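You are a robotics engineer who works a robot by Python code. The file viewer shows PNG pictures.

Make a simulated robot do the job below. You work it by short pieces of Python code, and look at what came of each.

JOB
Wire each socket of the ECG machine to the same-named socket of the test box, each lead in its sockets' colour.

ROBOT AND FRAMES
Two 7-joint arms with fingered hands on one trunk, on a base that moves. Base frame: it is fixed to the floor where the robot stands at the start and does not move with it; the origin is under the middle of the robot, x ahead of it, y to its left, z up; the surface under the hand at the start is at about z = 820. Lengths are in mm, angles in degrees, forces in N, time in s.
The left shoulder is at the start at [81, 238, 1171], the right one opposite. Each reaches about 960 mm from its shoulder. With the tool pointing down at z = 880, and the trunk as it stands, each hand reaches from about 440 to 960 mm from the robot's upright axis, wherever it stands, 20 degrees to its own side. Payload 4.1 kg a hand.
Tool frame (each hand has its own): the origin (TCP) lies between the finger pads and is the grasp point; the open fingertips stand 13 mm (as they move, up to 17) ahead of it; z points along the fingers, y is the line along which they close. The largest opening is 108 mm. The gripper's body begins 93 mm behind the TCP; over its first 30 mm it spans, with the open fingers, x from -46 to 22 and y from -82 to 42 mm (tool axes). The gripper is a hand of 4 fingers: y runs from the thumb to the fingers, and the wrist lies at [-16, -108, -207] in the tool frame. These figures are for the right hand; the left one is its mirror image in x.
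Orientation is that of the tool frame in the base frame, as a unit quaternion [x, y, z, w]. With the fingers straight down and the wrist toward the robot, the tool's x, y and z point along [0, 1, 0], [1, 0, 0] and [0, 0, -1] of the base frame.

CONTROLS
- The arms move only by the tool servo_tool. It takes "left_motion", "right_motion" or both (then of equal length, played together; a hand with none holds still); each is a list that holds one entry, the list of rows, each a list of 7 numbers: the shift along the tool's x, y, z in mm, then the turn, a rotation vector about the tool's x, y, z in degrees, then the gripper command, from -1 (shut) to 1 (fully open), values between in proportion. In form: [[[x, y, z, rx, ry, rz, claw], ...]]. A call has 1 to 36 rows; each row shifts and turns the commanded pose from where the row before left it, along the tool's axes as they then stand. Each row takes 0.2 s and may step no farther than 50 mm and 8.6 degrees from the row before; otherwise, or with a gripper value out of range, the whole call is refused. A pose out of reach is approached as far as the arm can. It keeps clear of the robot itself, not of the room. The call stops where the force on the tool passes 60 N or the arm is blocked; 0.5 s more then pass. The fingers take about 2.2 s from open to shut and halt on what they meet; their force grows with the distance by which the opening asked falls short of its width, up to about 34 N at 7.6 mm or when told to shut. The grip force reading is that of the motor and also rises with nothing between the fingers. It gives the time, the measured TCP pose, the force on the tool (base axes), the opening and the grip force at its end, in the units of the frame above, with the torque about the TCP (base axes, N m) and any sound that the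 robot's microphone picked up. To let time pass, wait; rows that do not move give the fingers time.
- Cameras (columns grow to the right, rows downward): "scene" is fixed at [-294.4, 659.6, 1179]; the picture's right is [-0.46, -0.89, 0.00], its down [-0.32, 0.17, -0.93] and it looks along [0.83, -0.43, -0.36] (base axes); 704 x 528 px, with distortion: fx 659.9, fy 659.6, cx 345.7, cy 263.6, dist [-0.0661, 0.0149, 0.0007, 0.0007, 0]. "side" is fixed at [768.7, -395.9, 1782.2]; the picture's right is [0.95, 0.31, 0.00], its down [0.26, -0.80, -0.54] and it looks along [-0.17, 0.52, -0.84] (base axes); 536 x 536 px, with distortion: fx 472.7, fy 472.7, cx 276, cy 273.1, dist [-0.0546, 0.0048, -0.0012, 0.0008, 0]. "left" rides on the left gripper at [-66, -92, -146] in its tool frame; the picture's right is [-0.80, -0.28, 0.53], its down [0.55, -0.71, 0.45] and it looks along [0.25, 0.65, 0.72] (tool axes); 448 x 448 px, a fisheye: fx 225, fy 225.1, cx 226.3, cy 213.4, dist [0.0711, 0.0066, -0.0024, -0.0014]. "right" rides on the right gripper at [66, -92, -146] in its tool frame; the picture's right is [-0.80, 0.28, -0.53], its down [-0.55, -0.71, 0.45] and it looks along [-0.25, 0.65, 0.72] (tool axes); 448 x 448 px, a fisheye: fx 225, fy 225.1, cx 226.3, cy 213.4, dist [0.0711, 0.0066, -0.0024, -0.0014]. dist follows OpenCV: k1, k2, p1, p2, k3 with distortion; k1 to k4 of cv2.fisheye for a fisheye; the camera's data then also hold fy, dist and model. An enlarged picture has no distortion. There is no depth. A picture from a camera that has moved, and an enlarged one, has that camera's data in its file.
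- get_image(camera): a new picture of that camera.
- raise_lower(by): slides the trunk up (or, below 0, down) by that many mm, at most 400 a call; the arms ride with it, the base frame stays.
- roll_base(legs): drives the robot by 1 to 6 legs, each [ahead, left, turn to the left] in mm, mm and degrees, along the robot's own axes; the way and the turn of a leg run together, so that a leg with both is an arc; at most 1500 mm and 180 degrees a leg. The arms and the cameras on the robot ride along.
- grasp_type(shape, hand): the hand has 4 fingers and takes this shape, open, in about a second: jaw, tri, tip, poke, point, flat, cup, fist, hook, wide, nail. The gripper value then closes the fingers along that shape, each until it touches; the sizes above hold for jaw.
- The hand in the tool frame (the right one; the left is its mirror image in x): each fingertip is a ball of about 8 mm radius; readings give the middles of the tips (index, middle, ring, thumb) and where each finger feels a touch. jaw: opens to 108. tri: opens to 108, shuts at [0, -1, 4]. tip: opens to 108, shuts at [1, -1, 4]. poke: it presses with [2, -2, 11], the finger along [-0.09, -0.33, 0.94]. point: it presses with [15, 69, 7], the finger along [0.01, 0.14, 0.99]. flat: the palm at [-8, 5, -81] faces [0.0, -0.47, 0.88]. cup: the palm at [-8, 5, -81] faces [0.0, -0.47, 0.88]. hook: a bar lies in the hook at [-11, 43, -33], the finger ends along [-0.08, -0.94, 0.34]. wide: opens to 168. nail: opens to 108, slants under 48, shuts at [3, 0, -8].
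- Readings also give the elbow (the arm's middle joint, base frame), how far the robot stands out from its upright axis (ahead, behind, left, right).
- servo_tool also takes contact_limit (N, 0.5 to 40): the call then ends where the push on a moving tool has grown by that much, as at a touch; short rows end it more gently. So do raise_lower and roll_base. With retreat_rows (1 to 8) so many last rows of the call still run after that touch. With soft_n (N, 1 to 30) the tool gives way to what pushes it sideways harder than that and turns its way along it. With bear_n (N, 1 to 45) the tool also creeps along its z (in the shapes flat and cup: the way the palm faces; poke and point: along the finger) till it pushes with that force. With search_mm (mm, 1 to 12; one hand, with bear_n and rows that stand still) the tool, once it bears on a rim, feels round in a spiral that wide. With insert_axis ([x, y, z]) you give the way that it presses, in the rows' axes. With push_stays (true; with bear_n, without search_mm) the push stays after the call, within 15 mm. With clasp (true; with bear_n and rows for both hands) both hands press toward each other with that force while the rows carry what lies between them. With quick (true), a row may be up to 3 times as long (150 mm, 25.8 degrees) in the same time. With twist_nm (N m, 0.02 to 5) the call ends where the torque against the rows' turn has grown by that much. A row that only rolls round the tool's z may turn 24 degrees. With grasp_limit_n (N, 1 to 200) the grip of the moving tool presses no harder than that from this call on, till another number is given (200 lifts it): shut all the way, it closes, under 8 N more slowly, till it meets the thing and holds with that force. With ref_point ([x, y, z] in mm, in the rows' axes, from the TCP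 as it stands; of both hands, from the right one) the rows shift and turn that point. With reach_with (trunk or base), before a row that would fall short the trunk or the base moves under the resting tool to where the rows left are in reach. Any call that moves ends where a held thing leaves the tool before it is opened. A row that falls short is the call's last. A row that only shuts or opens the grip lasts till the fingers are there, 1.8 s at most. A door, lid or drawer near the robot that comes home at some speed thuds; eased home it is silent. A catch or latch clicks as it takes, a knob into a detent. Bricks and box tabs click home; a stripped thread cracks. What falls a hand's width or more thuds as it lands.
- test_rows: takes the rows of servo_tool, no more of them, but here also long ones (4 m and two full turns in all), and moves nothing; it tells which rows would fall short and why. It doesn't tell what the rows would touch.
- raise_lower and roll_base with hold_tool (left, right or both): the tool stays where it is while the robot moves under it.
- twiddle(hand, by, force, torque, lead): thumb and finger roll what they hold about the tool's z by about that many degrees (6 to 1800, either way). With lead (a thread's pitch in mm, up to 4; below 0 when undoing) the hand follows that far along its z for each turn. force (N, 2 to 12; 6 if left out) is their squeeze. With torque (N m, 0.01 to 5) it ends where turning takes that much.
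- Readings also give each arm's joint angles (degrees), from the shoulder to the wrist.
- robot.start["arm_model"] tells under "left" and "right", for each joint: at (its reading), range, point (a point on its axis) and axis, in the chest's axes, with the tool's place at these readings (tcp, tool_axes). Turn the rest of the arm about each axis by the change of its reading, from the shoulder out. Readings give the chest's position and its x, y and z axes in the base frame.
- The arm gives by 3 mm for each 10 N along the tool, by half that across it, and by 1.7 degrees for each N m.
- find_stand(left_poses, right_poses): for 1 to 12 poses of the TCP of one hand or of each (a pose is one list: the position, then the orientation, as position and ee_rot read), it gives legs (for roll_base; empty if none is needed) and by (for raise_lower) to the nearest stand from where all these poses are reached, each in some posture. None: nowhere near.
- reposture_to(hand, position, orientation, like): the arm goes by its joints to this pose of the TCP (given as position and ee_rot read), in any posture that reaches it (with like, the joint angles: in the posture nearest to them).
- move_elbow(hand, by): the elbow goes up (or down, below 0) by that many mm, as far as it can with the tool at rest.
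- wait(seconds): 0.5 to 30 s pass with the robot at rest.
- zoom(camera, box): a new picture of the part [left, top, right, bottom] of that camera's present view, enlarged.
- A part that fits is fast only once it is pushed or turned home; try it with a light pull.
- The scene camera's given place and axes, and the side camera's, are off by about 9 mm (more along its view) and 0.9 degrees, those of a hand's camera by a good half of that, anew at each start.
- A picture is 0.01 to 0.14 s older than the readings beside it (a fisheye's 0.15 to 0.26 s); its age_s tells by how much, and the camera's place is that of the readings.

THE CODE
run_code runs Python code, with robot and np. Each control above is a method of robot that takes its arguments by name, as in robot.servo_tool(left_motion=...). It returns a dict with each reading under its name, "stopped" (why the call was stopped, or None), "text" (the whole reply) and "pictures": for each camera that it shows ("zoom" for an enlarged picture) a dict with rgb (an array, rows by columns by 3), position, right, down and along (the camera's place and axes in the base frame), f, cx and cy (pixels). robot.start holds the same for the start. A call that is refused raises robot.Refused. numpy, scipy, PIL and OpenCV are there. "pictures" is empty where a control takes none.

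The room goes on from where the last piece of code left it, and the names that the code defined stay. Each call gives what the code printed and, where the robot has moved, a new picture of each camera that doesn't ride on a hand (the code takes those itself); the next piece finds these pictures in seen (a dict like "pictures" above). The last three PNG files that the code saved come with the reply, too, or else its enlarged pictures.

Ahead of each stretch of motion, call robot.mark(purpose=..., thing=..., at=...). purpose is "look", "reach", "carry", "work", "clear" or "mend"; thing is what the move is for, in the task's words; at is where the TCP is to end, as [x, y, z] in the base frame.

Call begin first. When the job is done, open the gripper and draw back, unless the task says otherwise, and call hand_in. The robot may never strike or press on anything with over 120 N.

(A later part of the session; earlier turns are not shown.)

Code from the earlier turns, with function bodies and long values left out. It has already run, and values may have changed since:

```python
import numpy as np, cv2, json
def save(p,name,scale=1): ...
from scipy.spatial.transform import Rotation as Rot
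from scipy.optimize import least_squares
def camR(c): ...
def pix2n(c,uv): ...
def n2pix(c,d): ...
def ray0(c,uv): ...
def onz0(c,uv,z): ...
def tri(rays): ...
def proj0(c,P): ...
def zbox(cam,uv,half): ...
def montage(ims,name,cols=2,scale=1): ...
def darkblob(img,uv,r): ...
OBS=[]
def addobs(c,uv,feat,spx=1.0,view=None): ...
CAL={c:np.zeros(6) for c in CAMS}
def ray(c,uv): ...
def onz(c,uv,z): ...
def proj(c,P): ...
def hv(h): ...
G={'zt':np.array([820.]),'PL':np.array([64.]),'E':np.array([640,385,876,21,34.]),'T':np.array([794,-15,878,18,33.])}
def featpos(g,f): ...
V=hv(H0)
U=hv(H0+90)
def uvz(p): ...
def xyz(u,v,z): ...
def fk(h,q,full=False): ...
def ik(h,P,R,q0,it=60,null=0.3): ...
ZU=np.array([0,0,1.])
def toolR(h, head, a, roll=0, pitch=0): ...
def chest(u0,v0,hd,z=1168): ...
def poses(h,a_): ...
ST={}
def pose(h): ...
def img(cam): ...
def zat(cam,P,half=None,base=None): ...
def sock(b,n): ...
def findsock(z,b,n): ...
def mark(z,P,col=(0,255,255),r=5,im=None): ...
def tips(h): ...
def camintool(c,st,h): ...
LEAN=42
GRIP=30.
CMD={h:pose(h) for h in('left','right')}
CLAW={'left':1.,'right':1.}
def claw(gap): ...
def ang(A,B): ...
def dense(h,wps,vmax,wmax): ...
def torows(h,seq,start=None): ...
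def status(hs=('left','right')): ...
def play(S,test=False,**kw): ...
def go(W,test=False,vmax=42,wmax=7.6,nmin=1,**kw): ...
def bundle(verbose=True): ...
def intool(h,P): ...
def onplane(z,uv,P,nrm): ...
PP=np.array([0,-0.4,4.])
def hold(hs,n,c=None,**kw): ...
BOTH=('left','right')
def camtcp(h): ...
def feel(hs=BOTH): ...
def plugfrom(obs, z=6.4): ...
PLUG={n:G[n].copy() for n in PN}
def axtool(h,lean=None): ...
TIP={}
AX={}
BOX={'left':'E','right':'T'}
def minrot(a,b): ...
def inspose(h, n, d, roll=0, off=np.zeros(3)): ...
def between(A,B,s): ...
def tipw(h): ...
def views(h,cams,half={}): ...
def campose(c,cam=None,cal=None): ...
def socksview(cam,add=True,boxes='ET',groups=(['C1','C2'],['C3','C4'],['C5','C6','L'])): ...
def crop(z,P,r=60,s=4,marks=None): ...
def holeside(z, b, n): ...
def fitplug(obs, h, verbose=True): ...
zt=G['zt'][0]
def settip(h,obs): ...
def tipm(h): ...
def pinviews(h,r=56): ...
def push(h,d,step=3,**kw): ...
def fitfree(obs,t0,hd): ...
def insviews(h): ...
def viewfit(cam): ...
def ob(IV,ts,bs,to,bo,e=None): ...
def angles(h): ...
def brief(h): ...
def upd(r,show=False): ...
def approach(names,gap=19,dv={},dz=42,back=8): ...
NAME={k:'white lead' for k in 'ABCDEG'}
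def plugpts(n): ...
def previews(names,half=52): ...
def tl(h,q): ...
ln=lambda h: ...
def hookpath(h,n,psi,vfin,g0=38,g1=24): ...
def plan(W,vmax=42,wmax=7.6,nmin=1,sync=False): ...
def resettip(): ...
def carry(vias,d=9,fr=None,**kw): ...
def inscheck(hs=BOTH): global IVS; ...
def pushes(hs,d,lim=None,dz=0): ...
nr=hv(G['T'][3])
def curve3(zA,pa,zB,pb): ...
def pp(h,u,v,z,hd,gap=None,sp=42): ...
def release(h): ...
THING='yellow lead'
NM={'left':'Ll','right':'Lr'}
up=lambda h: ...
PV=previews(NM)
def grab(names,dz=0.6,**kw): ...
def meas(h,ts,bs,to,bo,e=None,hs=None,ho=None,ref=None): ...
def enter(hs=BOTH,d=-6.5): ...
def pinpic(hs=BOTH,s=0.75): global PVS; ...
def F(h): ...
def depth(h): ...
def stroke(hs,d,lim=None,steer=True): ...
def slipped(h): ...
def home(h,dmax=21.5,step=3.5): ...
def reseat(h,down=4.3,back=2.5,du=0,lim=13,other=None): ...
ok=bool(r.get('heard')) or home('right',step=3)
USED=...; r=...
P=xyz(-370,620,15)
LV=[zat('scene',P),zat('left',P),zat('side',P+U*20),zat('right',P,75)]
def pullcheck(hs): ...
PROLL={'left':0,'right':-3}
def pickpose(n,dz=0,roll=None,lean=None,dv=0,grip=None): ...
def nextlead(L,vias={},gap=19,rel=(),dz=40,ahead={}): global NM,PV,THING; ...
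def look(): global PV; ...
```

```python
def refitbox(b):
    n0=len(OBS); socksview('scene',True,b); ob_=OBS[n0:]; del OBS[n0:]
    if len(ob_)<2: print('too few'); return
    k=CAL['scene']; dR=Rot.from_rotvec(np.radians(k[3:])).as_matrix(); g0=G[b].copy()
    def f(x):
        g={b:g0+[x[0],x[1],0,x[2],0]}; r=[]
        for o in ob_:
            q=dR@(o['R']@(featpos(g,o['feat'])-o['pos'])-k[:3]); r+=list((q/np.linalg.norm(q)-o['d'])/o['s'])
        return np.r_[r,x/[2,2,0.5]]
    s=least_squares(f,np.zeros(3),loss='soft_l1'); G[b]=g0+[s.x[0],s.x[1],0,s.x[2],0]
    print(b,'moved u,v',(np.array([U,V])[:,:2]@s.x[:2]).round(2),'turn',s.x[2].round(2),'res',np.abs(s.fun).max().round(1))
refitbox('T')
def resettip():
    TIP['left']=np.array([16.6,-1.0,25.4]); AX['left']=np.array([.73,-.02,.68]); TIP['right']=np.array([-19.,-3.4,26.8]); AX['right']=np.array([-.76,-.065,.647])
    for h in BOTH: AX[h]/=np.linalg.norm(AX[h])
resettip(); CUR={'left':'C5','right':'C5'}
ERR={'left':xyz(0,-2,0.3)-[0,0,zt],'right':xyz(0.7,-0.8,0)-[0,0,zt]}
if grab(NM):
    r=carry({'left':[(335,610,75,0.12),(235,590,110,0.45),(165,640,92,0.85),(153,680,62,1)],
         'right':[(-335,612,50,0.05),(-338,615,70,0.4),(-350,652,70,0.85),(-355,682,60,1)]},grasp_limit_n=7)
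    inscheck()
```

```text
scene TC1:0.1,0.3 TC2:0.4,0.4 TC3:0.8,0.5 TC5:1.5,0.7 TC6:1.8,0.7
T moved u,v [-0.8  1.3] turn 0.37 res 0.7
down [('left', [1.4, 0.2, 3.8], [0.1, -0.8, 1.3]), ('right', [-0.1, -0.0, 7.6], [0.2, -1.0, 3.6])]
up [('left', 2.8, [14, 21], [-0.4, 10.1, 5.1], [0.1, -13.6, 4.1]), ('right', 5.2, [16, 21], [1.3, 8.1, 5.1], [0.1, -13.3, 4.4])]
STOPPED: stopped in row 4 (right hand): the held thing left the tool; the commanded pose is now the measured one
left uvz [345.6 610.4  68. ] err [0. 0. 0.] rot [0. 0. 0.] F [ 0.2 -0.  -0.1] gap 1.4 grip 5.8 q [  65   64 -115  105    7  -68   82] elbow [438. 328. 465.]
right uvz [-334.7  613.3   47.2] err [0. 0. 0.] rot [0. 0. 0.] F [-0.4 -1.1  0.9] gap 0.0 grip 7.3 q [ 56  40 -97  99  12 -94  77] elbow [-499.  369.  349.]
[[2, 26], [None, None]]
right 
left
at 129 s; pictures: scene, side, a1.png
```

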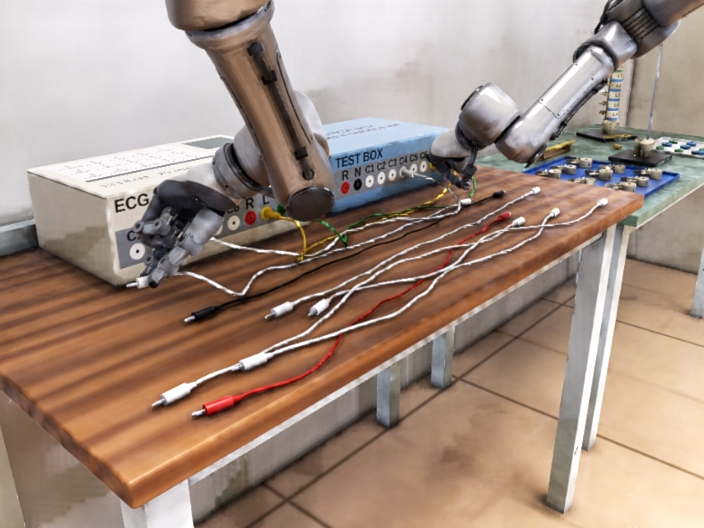

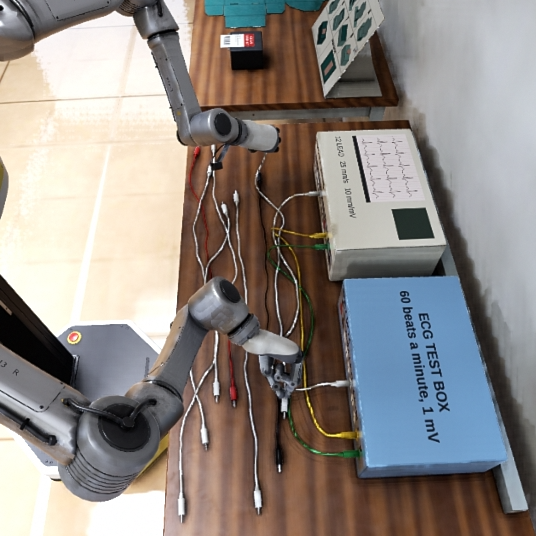

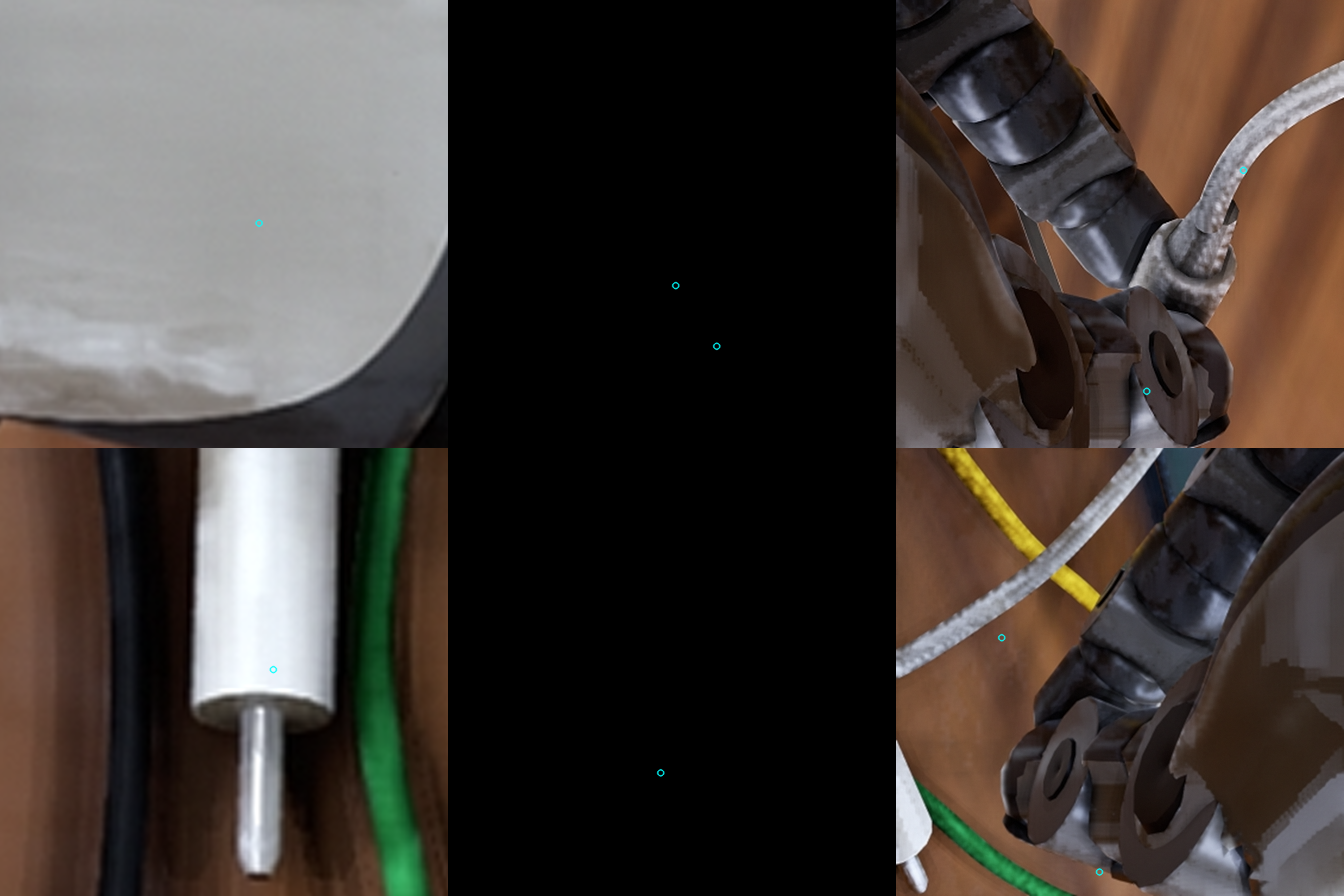

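```python
P=xyz(-365,612,8)
LV=[crop(zat('scene',P),P,112,2),crop(zat('side',P),P,112,2),zat('right',P,52)]
montage(LV,'a1.png',3)
```

```text
at 129 s; pictures: a1.png
```

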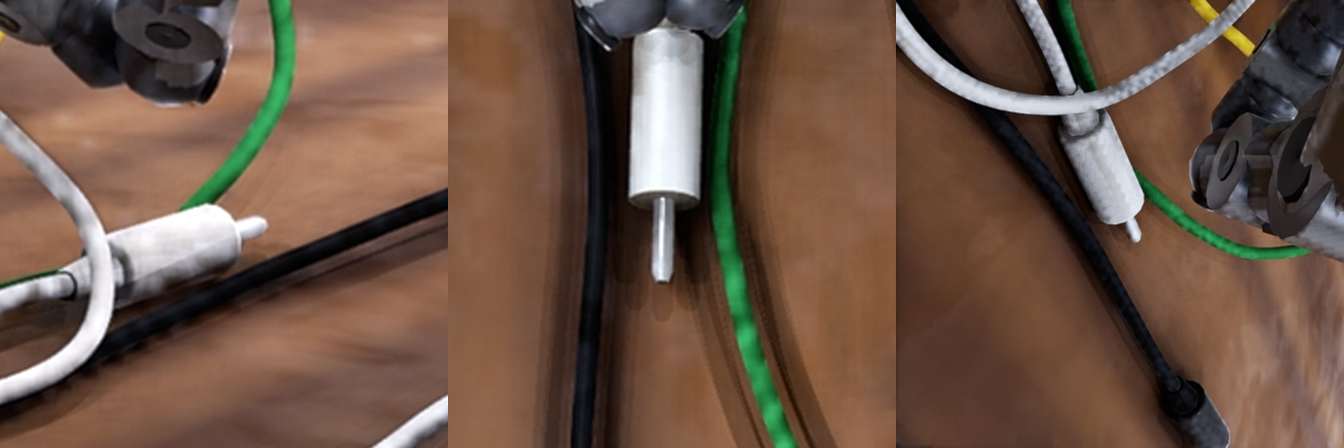

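```python
t,a,hd,pt=fitfree([(LV[0],(266,224),0,.5),(LV[0],(70,286),52.1,.5),(LV[1],(214,282),0,.3),(LV[1],(216,196),14,.4),(LV[2],(240,241),0,.8),(LV[2],(174,92),52.1,.8)],xyz(-380,612,7),-72)
PLUG['Er']=np.array([t[0],t[1],hd])
P,R=pickpose('Er',0.6); P=P-ERR['right']
robot.mark(purpose='mend',thing=THING,at=P.round().tolist())
CLAW['right']=claw(27)
r=go({'right':[(P+ZU*26+hv(hd)*5,R,None,4),(P+ZU*10+hv(hd)*2,R,None,9),(P,R,None,6)]}); status(['right']); feel(['right'])
r=hold(['right'],5,-1,grasp_limit_n=5); status(['right'])
robot.mark(purpose='carry',thing=THING,at=inspose('right','C5',9)[0].round().tolist())
r=go({'right':[(CMD['right'][0]+ZU*15,R,None,7.5)]}); print(ST['right_grasp_force'],angles('right')); feel(['right'])
P=CMD['right'][0]
montage([crop(zat('scene',P),P,112,2),crop(zat('side',P),P,112,2),zat('right',P,45)],'a1.png',3)
```

```text
tip [-374.2  609.6    6.7] heading -94.5 pitch -0.2 res [0.4 0.7 0.3 1.2 1.9 1.6]
right uvz [-342.7  614.1   12.9] err [-0.4  0.8  1.7] rot [-0.  -0.2 -0.2] F [-1.   0.3  7. ] gap 25.7 grip 0.0 q [ 54  36 -97  91  14 -94  80] elbow [-479.  367.  326.]
{'right_fingertips': [[0.2, 20.7, 4.6], [-9.1, -3.7, -51.4], [-26.9, -8.0, -60.0], [-1.3, -22.2, 3.2]], 'right_touch': [None, None, None, [2.0, -25.2, 13.1]]} 131.1
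right uvz [-342.5  612.2   12.9] err [-0.2 -1.   1.7] rot [ 0.  -0.1 -0.2] F [-1.7 -0.6  8.5] gap 0.0 grip 5.5 q [ 54  36 -96  91  14 -94  80] elbow [-479.  367.  326.]
2.5 [17, 7]
{'right_fingertips': [[1.6, 5.5, 5.5], [-8.9, -3.9, -57.7], [-27.7, -5.8, -65.9], [0.3, -16.1, 4.5]], 'right_touch': [[3.2, 0.7, 6.0], None, None, [-0.3, -10.1, 6.1]]} 134.3
at 134 s; pictures: scene, side, a1.png
```

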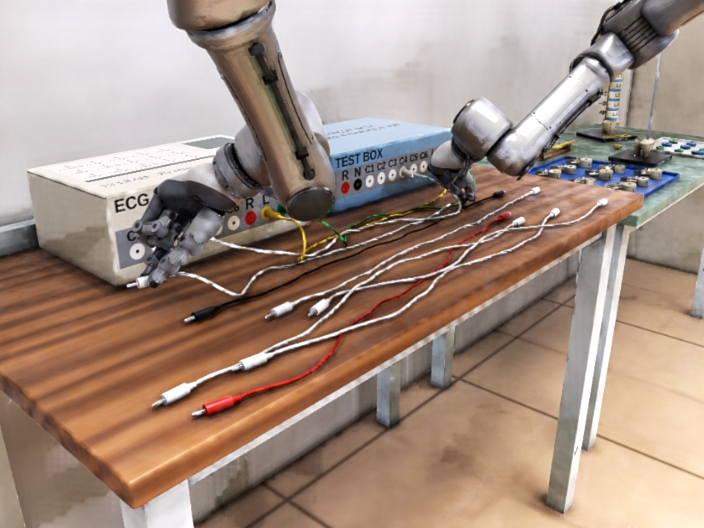

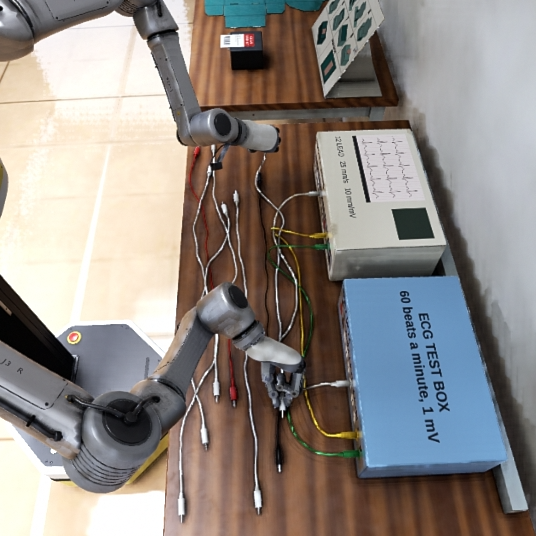

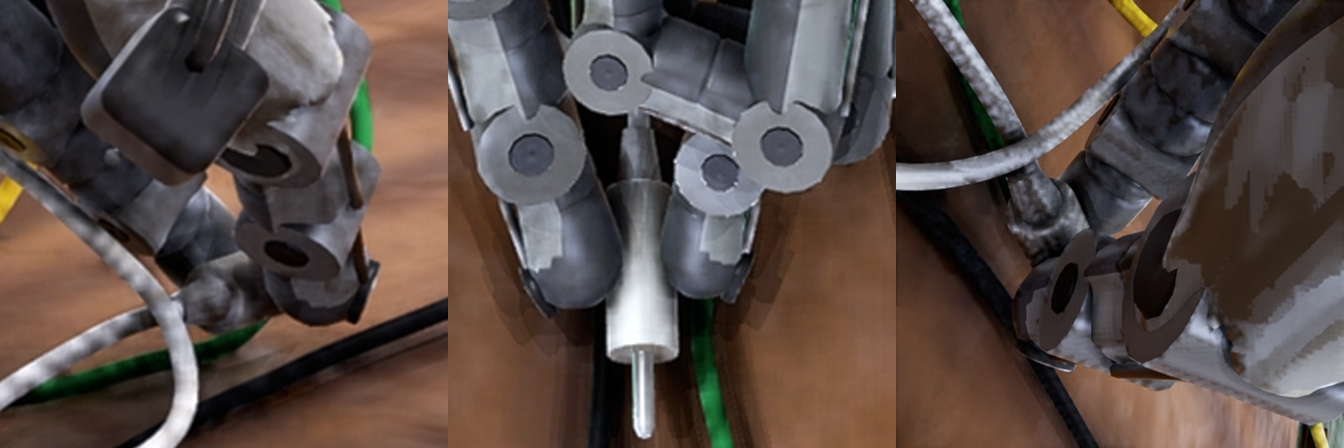

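```python
TIP['right']=TIP['right']+[0.5,-3.5,0]
r=carry({'left':[(315,605,85,0.08),(235,590,110,0.4),(165,640,92,0.85),(153,680,62,1)],
         'right':[(-345,614,48,0.08),(-348,622,66,0.45),(-353,655,66,0.85),(-355,682,60,1)]})
if not r.get('stopped'): inscheck()
```

```text
left uvz [151.6 699.8  58.9] err [-0.3 -0.4  1.2] rot [-0.3  0.3 -0.1] F [-0.2 -0.1  0.3] gap 1.6 grip 3.6 q [ 40  52 -63  72 -54  21  54] elbow [414. 288. 330.]
right uvz [-351.5  705.2   58.3] err [-0.1  1.4 -0.5] rot [-0.3  0.4 -0. ] F [ 0.5 -0.   0. ] gap 0.0 grip 5.1 q [ 42  53 -66  68 -44  26  47] elbow [-582.  290.  339.]
[[11, 30], [None, None]]
right EC6:0.8,-1.2
left TC1:2.9,-0.3 TC2:3.0,-0.4 TC3:3.0,-0.5
at 139 s; pictures: scene, side, a1.png
```

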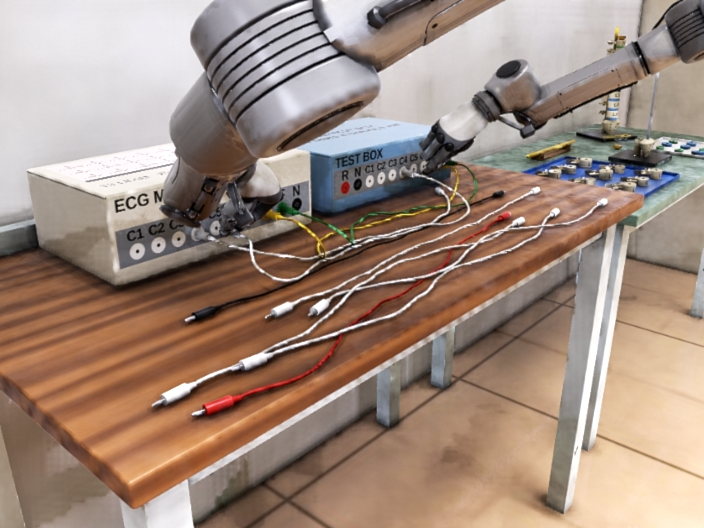

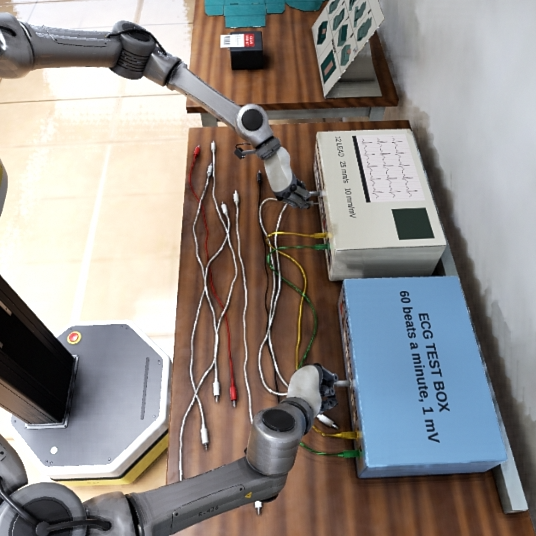

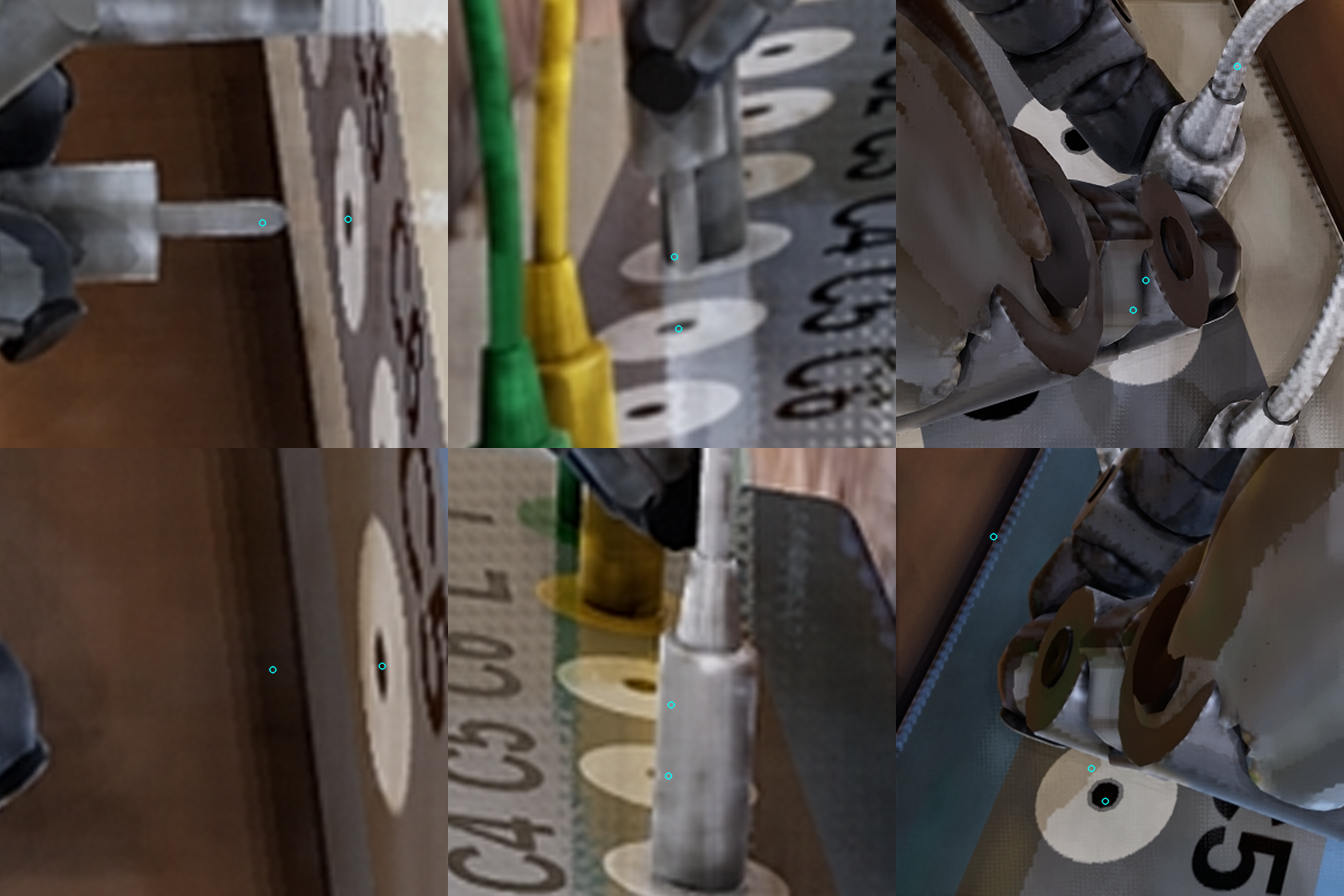

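```python
meas('left',(287,218),(153,221),(235,272),(230,163),(332,92),hs=(349,222),ho=(228,324))
enter(['left'],-6.5)
pinpic(['left'])
P=xyz(-385,690,15)
LV=[zat('scene',P),zat('side',P+U*20,60),zat('left',P),zat('right',P,70)]
montage(LV,'a2.png',2)
```

```text
left tip-plan uvz [-0.4  2.6  1.4] yaw,pitch [-2.1  0.1] res 1.9
  tip to hole uvz [-0.4 -6.4  1.4]
  TIP [19.5 -0.6 26.1] AX [73.3  1.7 68. ]
left t 140.0 tip [-0.3  4.6 -0.1] F [-0.3 -2.4  0.3] grip 5.9 ang [32, 22] tips [0.0, 9.2, 5.0] [-0.4, -11.8, 4.0]
at 140 s; pictures: scene, side, a1.png, a2.png
```

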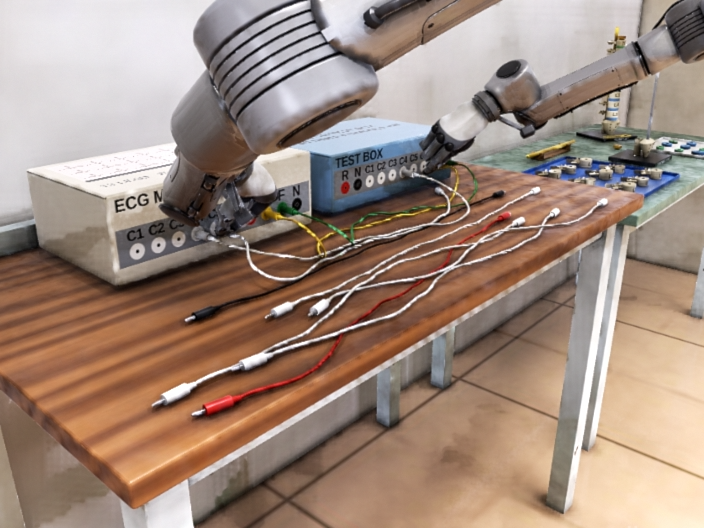

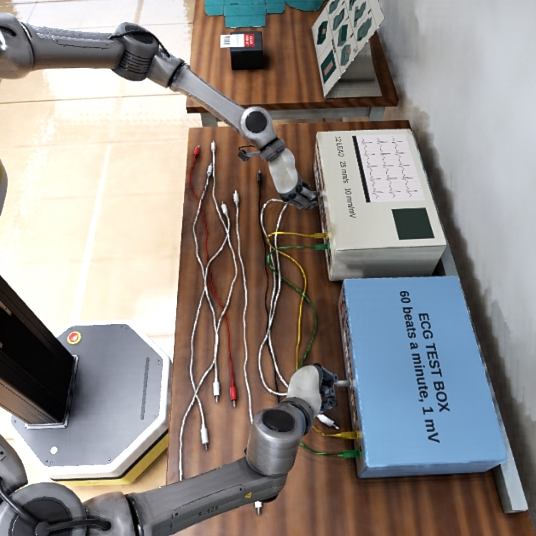

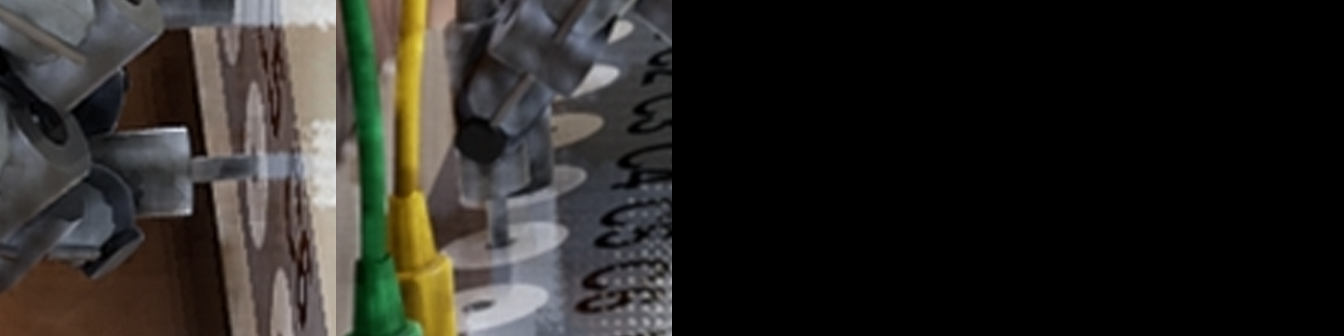

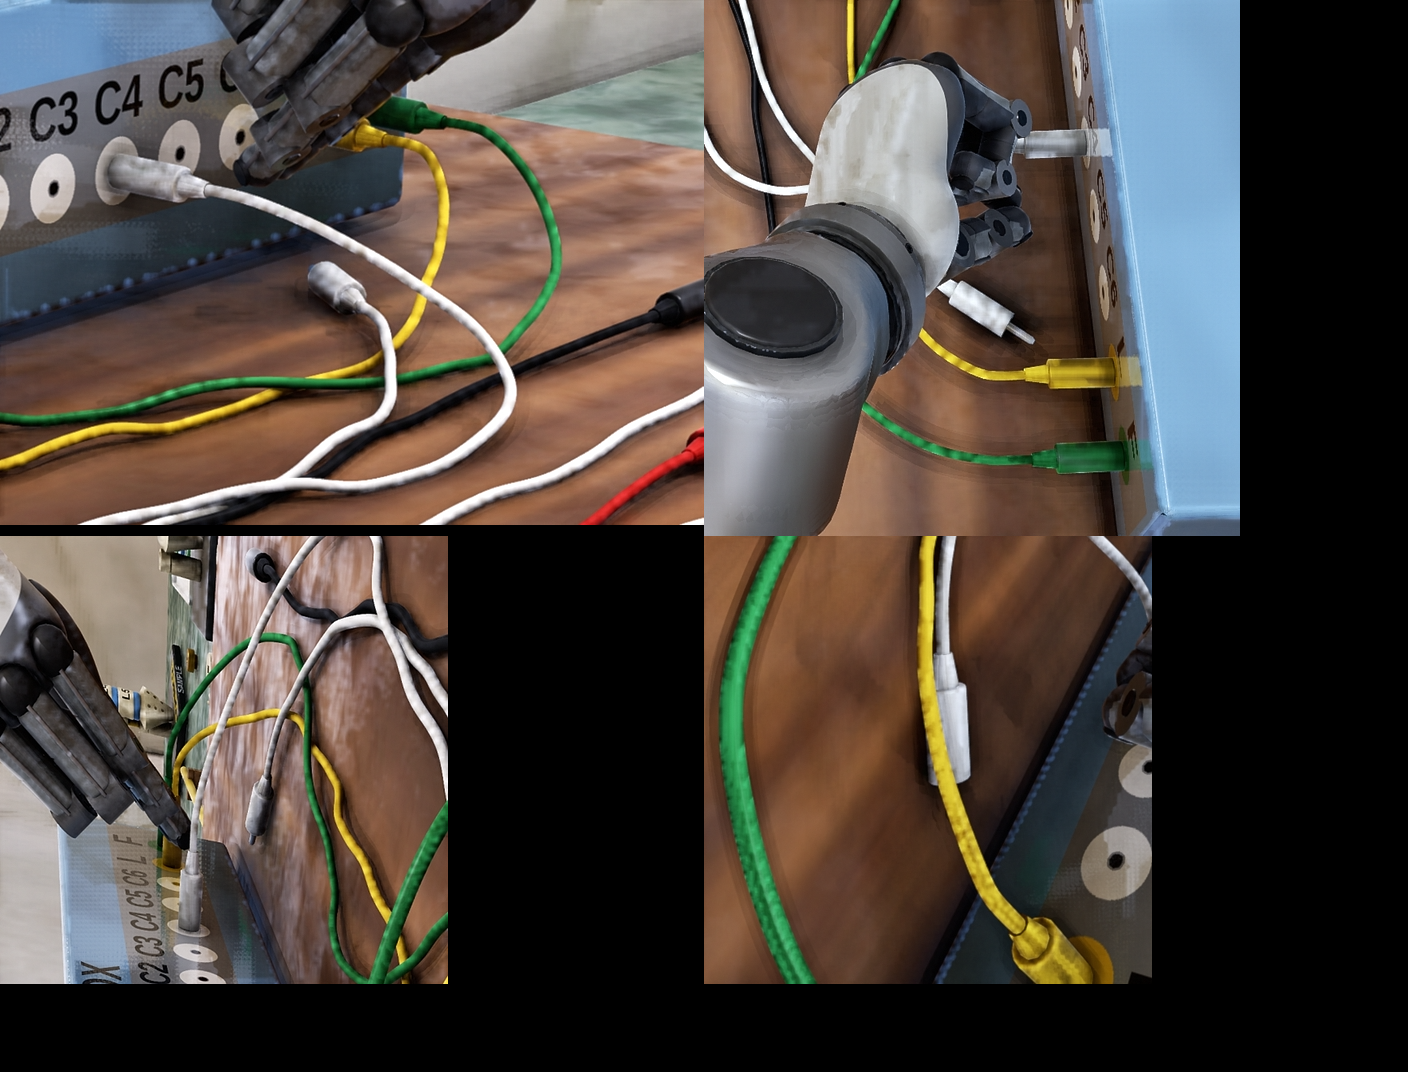

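```python
t,a,hd,pt=fitfree([(LV[1],(330,342),0,.4),(LV[1],(301,322),14,.5),(LV[1],(251,291),42.5,.7),(LV[0],(366,307),52.1,.6),(LV[2],(251,307),0,.8),(LV[2],(265,241),52.1,.8),(LV[3],(240,119),52.1,.8)],xyz(-395,715,7),-15)
PLUG['Er']=np.array([t[0],t[1],hd]); print('pinch',uvz(t-a*30))
def finish(h,rise=1.2):
    n=hv(G[BOX[h]][3]); r=play({h:[(CMD[h][0]+n*s*6+ZU*rise*min(1,s*2),CMD[h][1],CLAW[h]) for s in(0.5,1)]}); brief(h)
    ok=bool(r.get('heard')) or (not slipped(h) and home(h,23,3))
    if ok: USED.add((BOX[h],CUR[h]))
    return ok
reseat('left',5.6,1.5,0)
ok=finish('left'); print(ok)
if ok: pullcheck(['left'])
pinpic(['left'])
```

```text
tip [-399.   717.4    4.8] heading -35.7 pitch -1.6 res [0.9 3.  1.2 2.5 1.3 3.8 1.1]
pinch [-381.5  693.     5.6]
left t 144.1 tip [0.7 4.5 0.9] F [ 0.5  1.7 -0.3] grip 12.8 ang [0, -6] tips [-1.9, 8.9, 3.9] [-0.3, -13.1, 3.7] 
left t 145.0 tip [0.4 8.2 1.9] F [ 2.2 -4.6 -0.8] grip 13.0 ang [15, -2] tips [-1.9, 8.9, 3.9] [-0.3, -13.1, 3.7] 
left t 145.8 tip [-0.9 10.5  2.8] F [ 2.1 -7.   0.6] grip 12.5 ang [5, -3] tips [-1.9, 8.9, 3.9] [-0.3, -13.1, 3.7] 
left t 146.5 tip [ 0.4 13.3  1.7] F [ 0.1 -8.2  0.9] grip 12.8 ang [2, 9] tips [-1.9, 8.9, 3.9] [-0.3, -13.1, 3.7] 
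left t 147.2 tip [-0.3 15.3  3. ] F [ 1.3 -8.2 -0.1] grip 13.4 ang [1, 7] tips [-1.9, 8.9, 3.9] [-0.3, -13.1, 3.7] (147.2, 'snap')
True
left t 148.3 tip [ 0.3 14.   2.2] F [1.5 2.  3.3] grip 13.2 ang [-7, 1] tips [-1.9, 8.9, 3.9] [-0.3, -13.1, 3.7]
at 148 s; pictures: scene, side, a1.png
```

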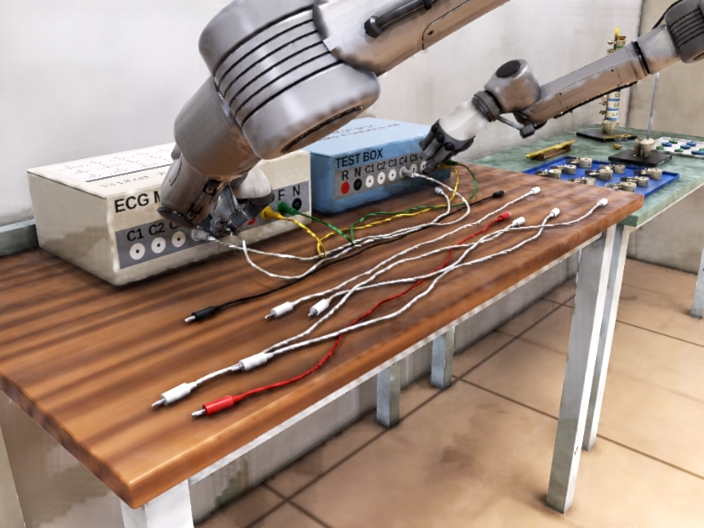

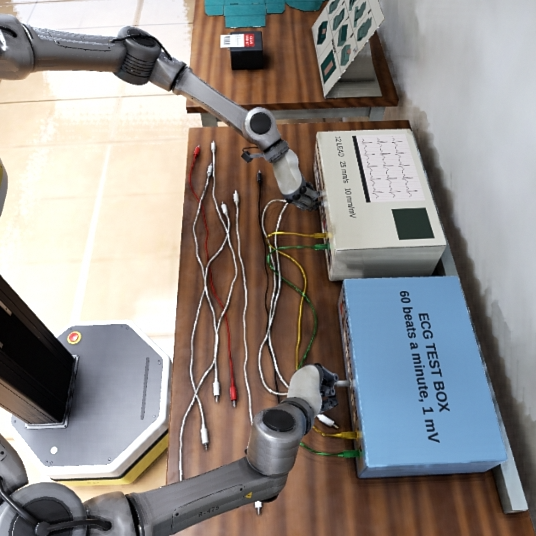

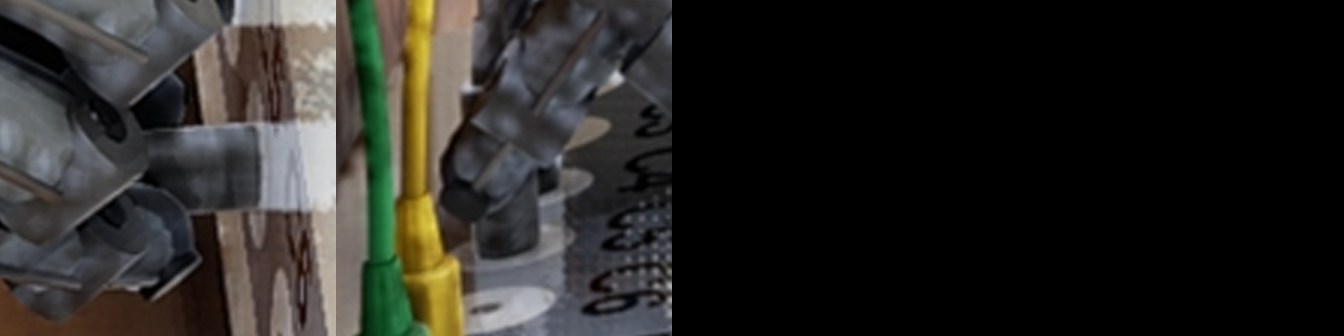

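```python
PROLL['right']=-1.5
P,R=pickpose('Er',1.3); P=P-ERR['right']; a=hv(PLUG['Er'][2])
robot.mark(purpose='mend',thing=THING,at=P.round().tolist())
CLAW['right']=claw(19)
pl=(CMD['left'][0]+hv(G['E'][3])*1.5,CMD['left'][1],claw(16.5))
CLAW['left']=claw(16.5)
r=go({'right':[(P+ZU*46-a*6,R,None,12),(P+ZU*20,R,None,12)],'left':[pl,pl]}); status(['right'])
NM={'right':'Er'}
Q=plugpts('Er').mean(0)
PV=[zat('right',Q,52),crop(zat('scene',Q),Q,112,2),crop(zat('side',Q),Q,112,2)]
montage([mark(z,plugpts('Er'),r=3) for z in PV],'a1.png',3)
```

```text
right uvz [-379.7  691.6   31.5] err [ 0.7 -0.2 -0.4] rot [-0.3  0.1  0.2] F [-0.2 -0.6  0. ] gap 18.1 grip 0.0 q [  60   56 -108   83  -31  -29   80] elbow [-575.  339.  419.]
at 150 s; pictures: scene, side, a1.png
```

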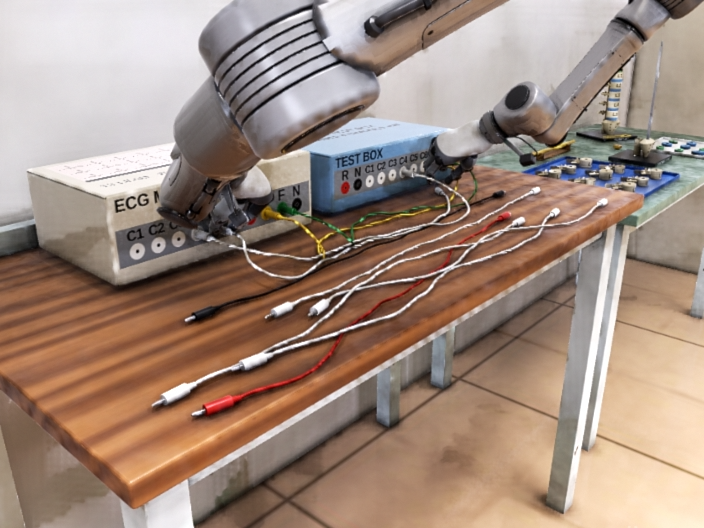

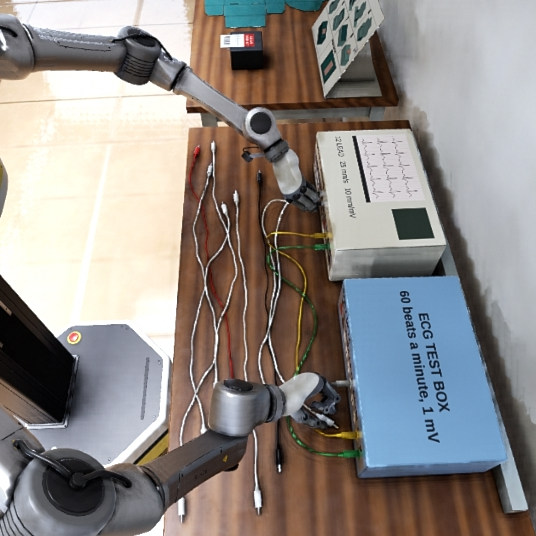

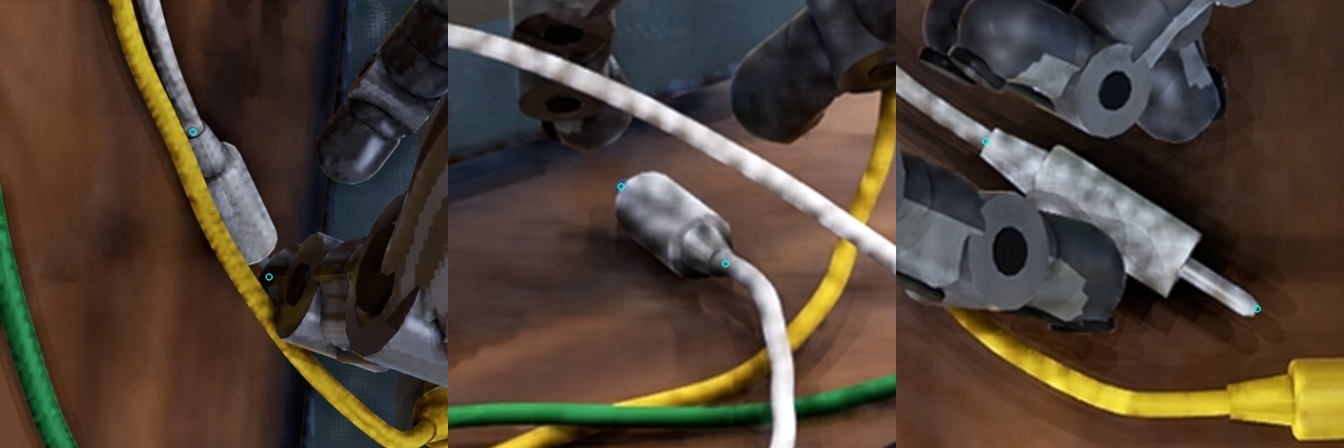

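```python
resettip()
if grab({'right':'Er'},dz=1.3):
    r=carry({'right':[(-376,686,48,0.2,14),(-362,684,59,0.8,14)]})
    if not r.get('stopped'): inscheck(['right'])
```

```text
down [('right', [-0.4, 0.8, 4.6], [-0.5, 0.5, 0.5])]
up [('right', 3.1, [6, 27], [0.8, 10.6, 5.4], [-0.4, -12.0, 5.2])]
right uvz [-355.1  703.8   57.1] err [-0.2  0.3 -1.3] rot [0.1 0.1 0.1] F [0.5 0.4 0.5] gap 0.2 grip 3.1 q [ 39  52 -60  66 -51  30  50] elbow [-580.  284.  327.]
[[21, 28]]
left TC1:1.1,-0.2 TC2:1.2,-0.3 TC3:1.6,-0.5
at 156 s; pictures: scene, side, a1.png
```

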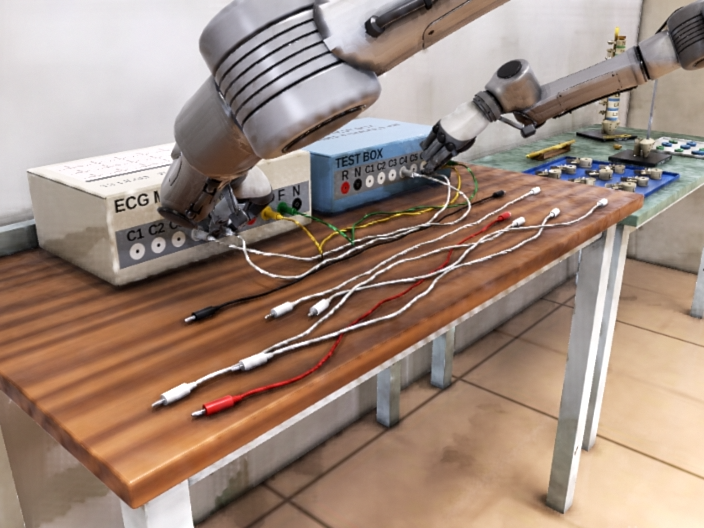

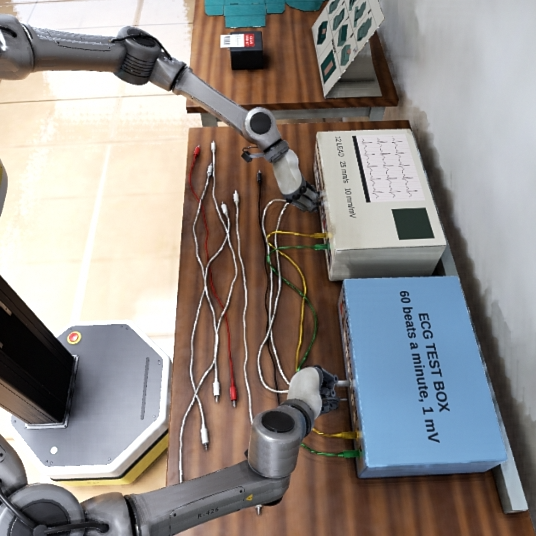

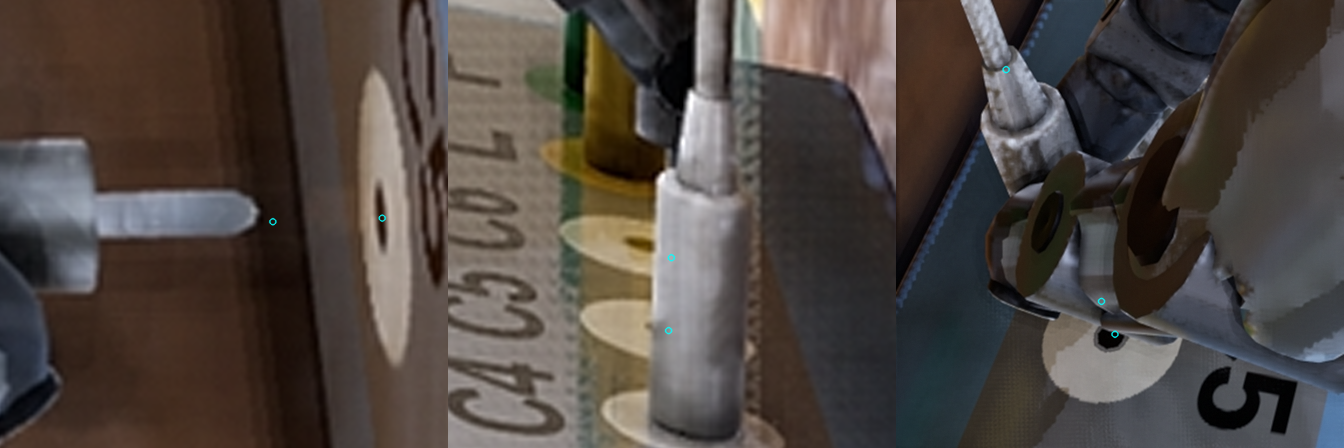

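```python
meas('right',(258,213),(93,216),None,(233,137),(104,58),hs=(382,219))
enter(['right'],-6); pinpic(['right'])
```

```text
right tip-plan uvz [ 1.1 -0.8 -0.6] yaw,pitch [-0.3  0.2] res 0.5
  tip to hole uvz [ 1.3 -9.8 -0.6]
  TIP [-18.   -2.3  26.7] AX [-76.2  -7.   64.3]
right t 157.9 tip [-0.5  6.  -1. ] F [-0.1 -1.9  0. ] grip 3.3 ang [33, 25] tips [0.4, 9.8, 4.6] [-0.5, -10.6, 4.3]
at 158 s; pictures: scene, side, a1.png
```

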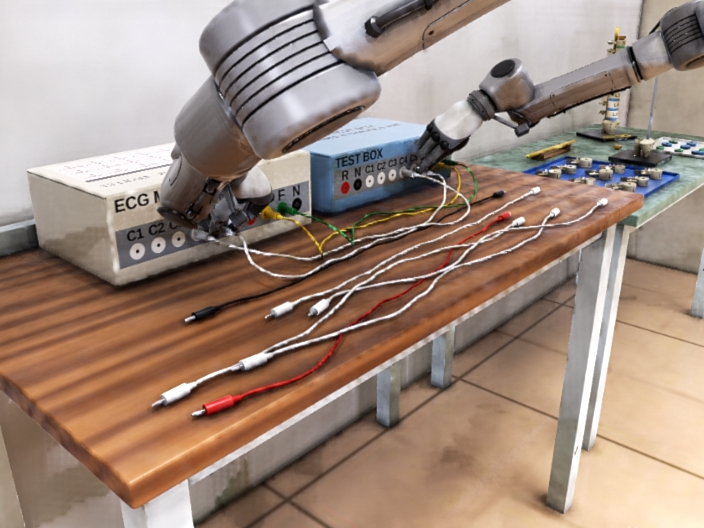

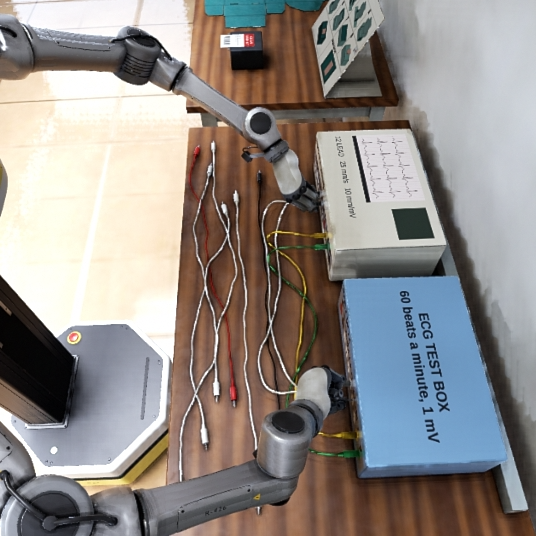

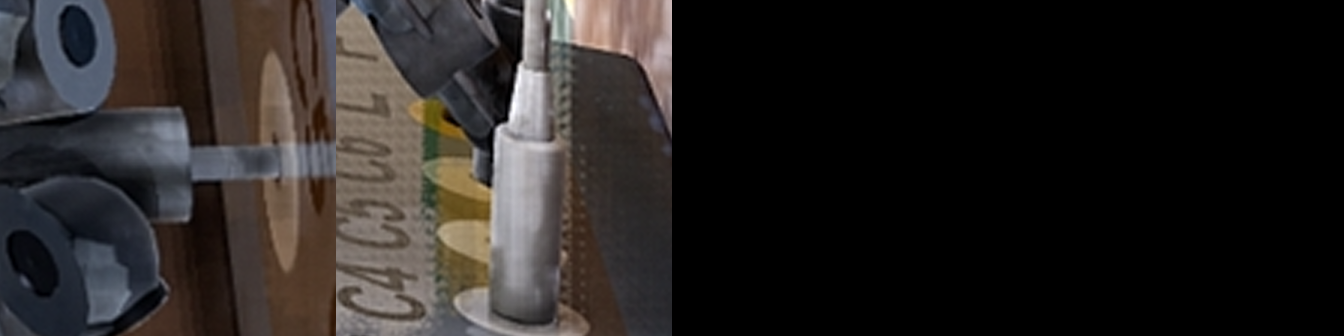

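```python
reseat('right',5.8,2,0)
ok=finish('right',1.4); print(ok)
if ok: pullcheck(['right'])
pinpic(['right']); refitbox('T'); refitbox('E')
```

```text
right t 162.9 tip [-0.1  3.6 -2.2] F [-0.1  0.6 -0.1] grip 13.0 ang [16, 15] tips [1.7, 10.0, 3.8] [-0.2, -12.1, 3.1] 
right t 163.8 tip [-1.9  5.5 -0.1] F [ 1.1 -7.  -0.2] grip 13.2 ang [4, 12] tips [1.7, 10.0, 3.8] [-0.2, -12.1, 3.1] 
right t 164.5 tip [-1.3  8.8 -0.3] F [-0.1 -8.3  0.8] grip 12.6 ang [4, 7] tips [1.7, 10.0, 3.8] [0.9, -12.4, 2.9] 
right t 165.2 tip [-0.3  9.6 -0.2] F [  1.3 -11.4   1.7] grip 12.7 ang [4, 14] tips [1.7, 10.0, 3.8] [1.2, -11.9, 2.1] 
right t 165.9 tip [-0.6 13.5  0.2] F [ -1.3 -11.2   3. ] grip 12.7 ang [7, 14] tips [1.7, 10.0, 3.8] [0.4, -11.4, 3.0] 
right t 166.6 tip [ 0.5 16.7  1.1] F [  0.2 -13.    2.1] grip 13.4 ang [5, 15] tips [1.7, 10.0, 3.8] [1.6, -11.0, 1.7] (166.6, 'snap')
True
right t 167.7 tip [-0.6 13.7  1.3] F [ 0.9  5.8 -0.3] grip 12.9 ang [12, -2] tips [1.7, 10.0, 3.8] [1.4, -12.3, 3.0] 
scene TC1:-0.0,0.0 TC2:-0.0,-0.0 TC3:0.0,0.0
T moved u,v [-0.  0.] turn 0.01 res 0.1
scene EC1:0.1,0.1 EC2:0.1,0.1 EC3:-0.0,0.1
E moved u,v [-0.1  0.1] turn -0.06 res 0.2
at 168 s; pictures: scene, side, a1.png
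```

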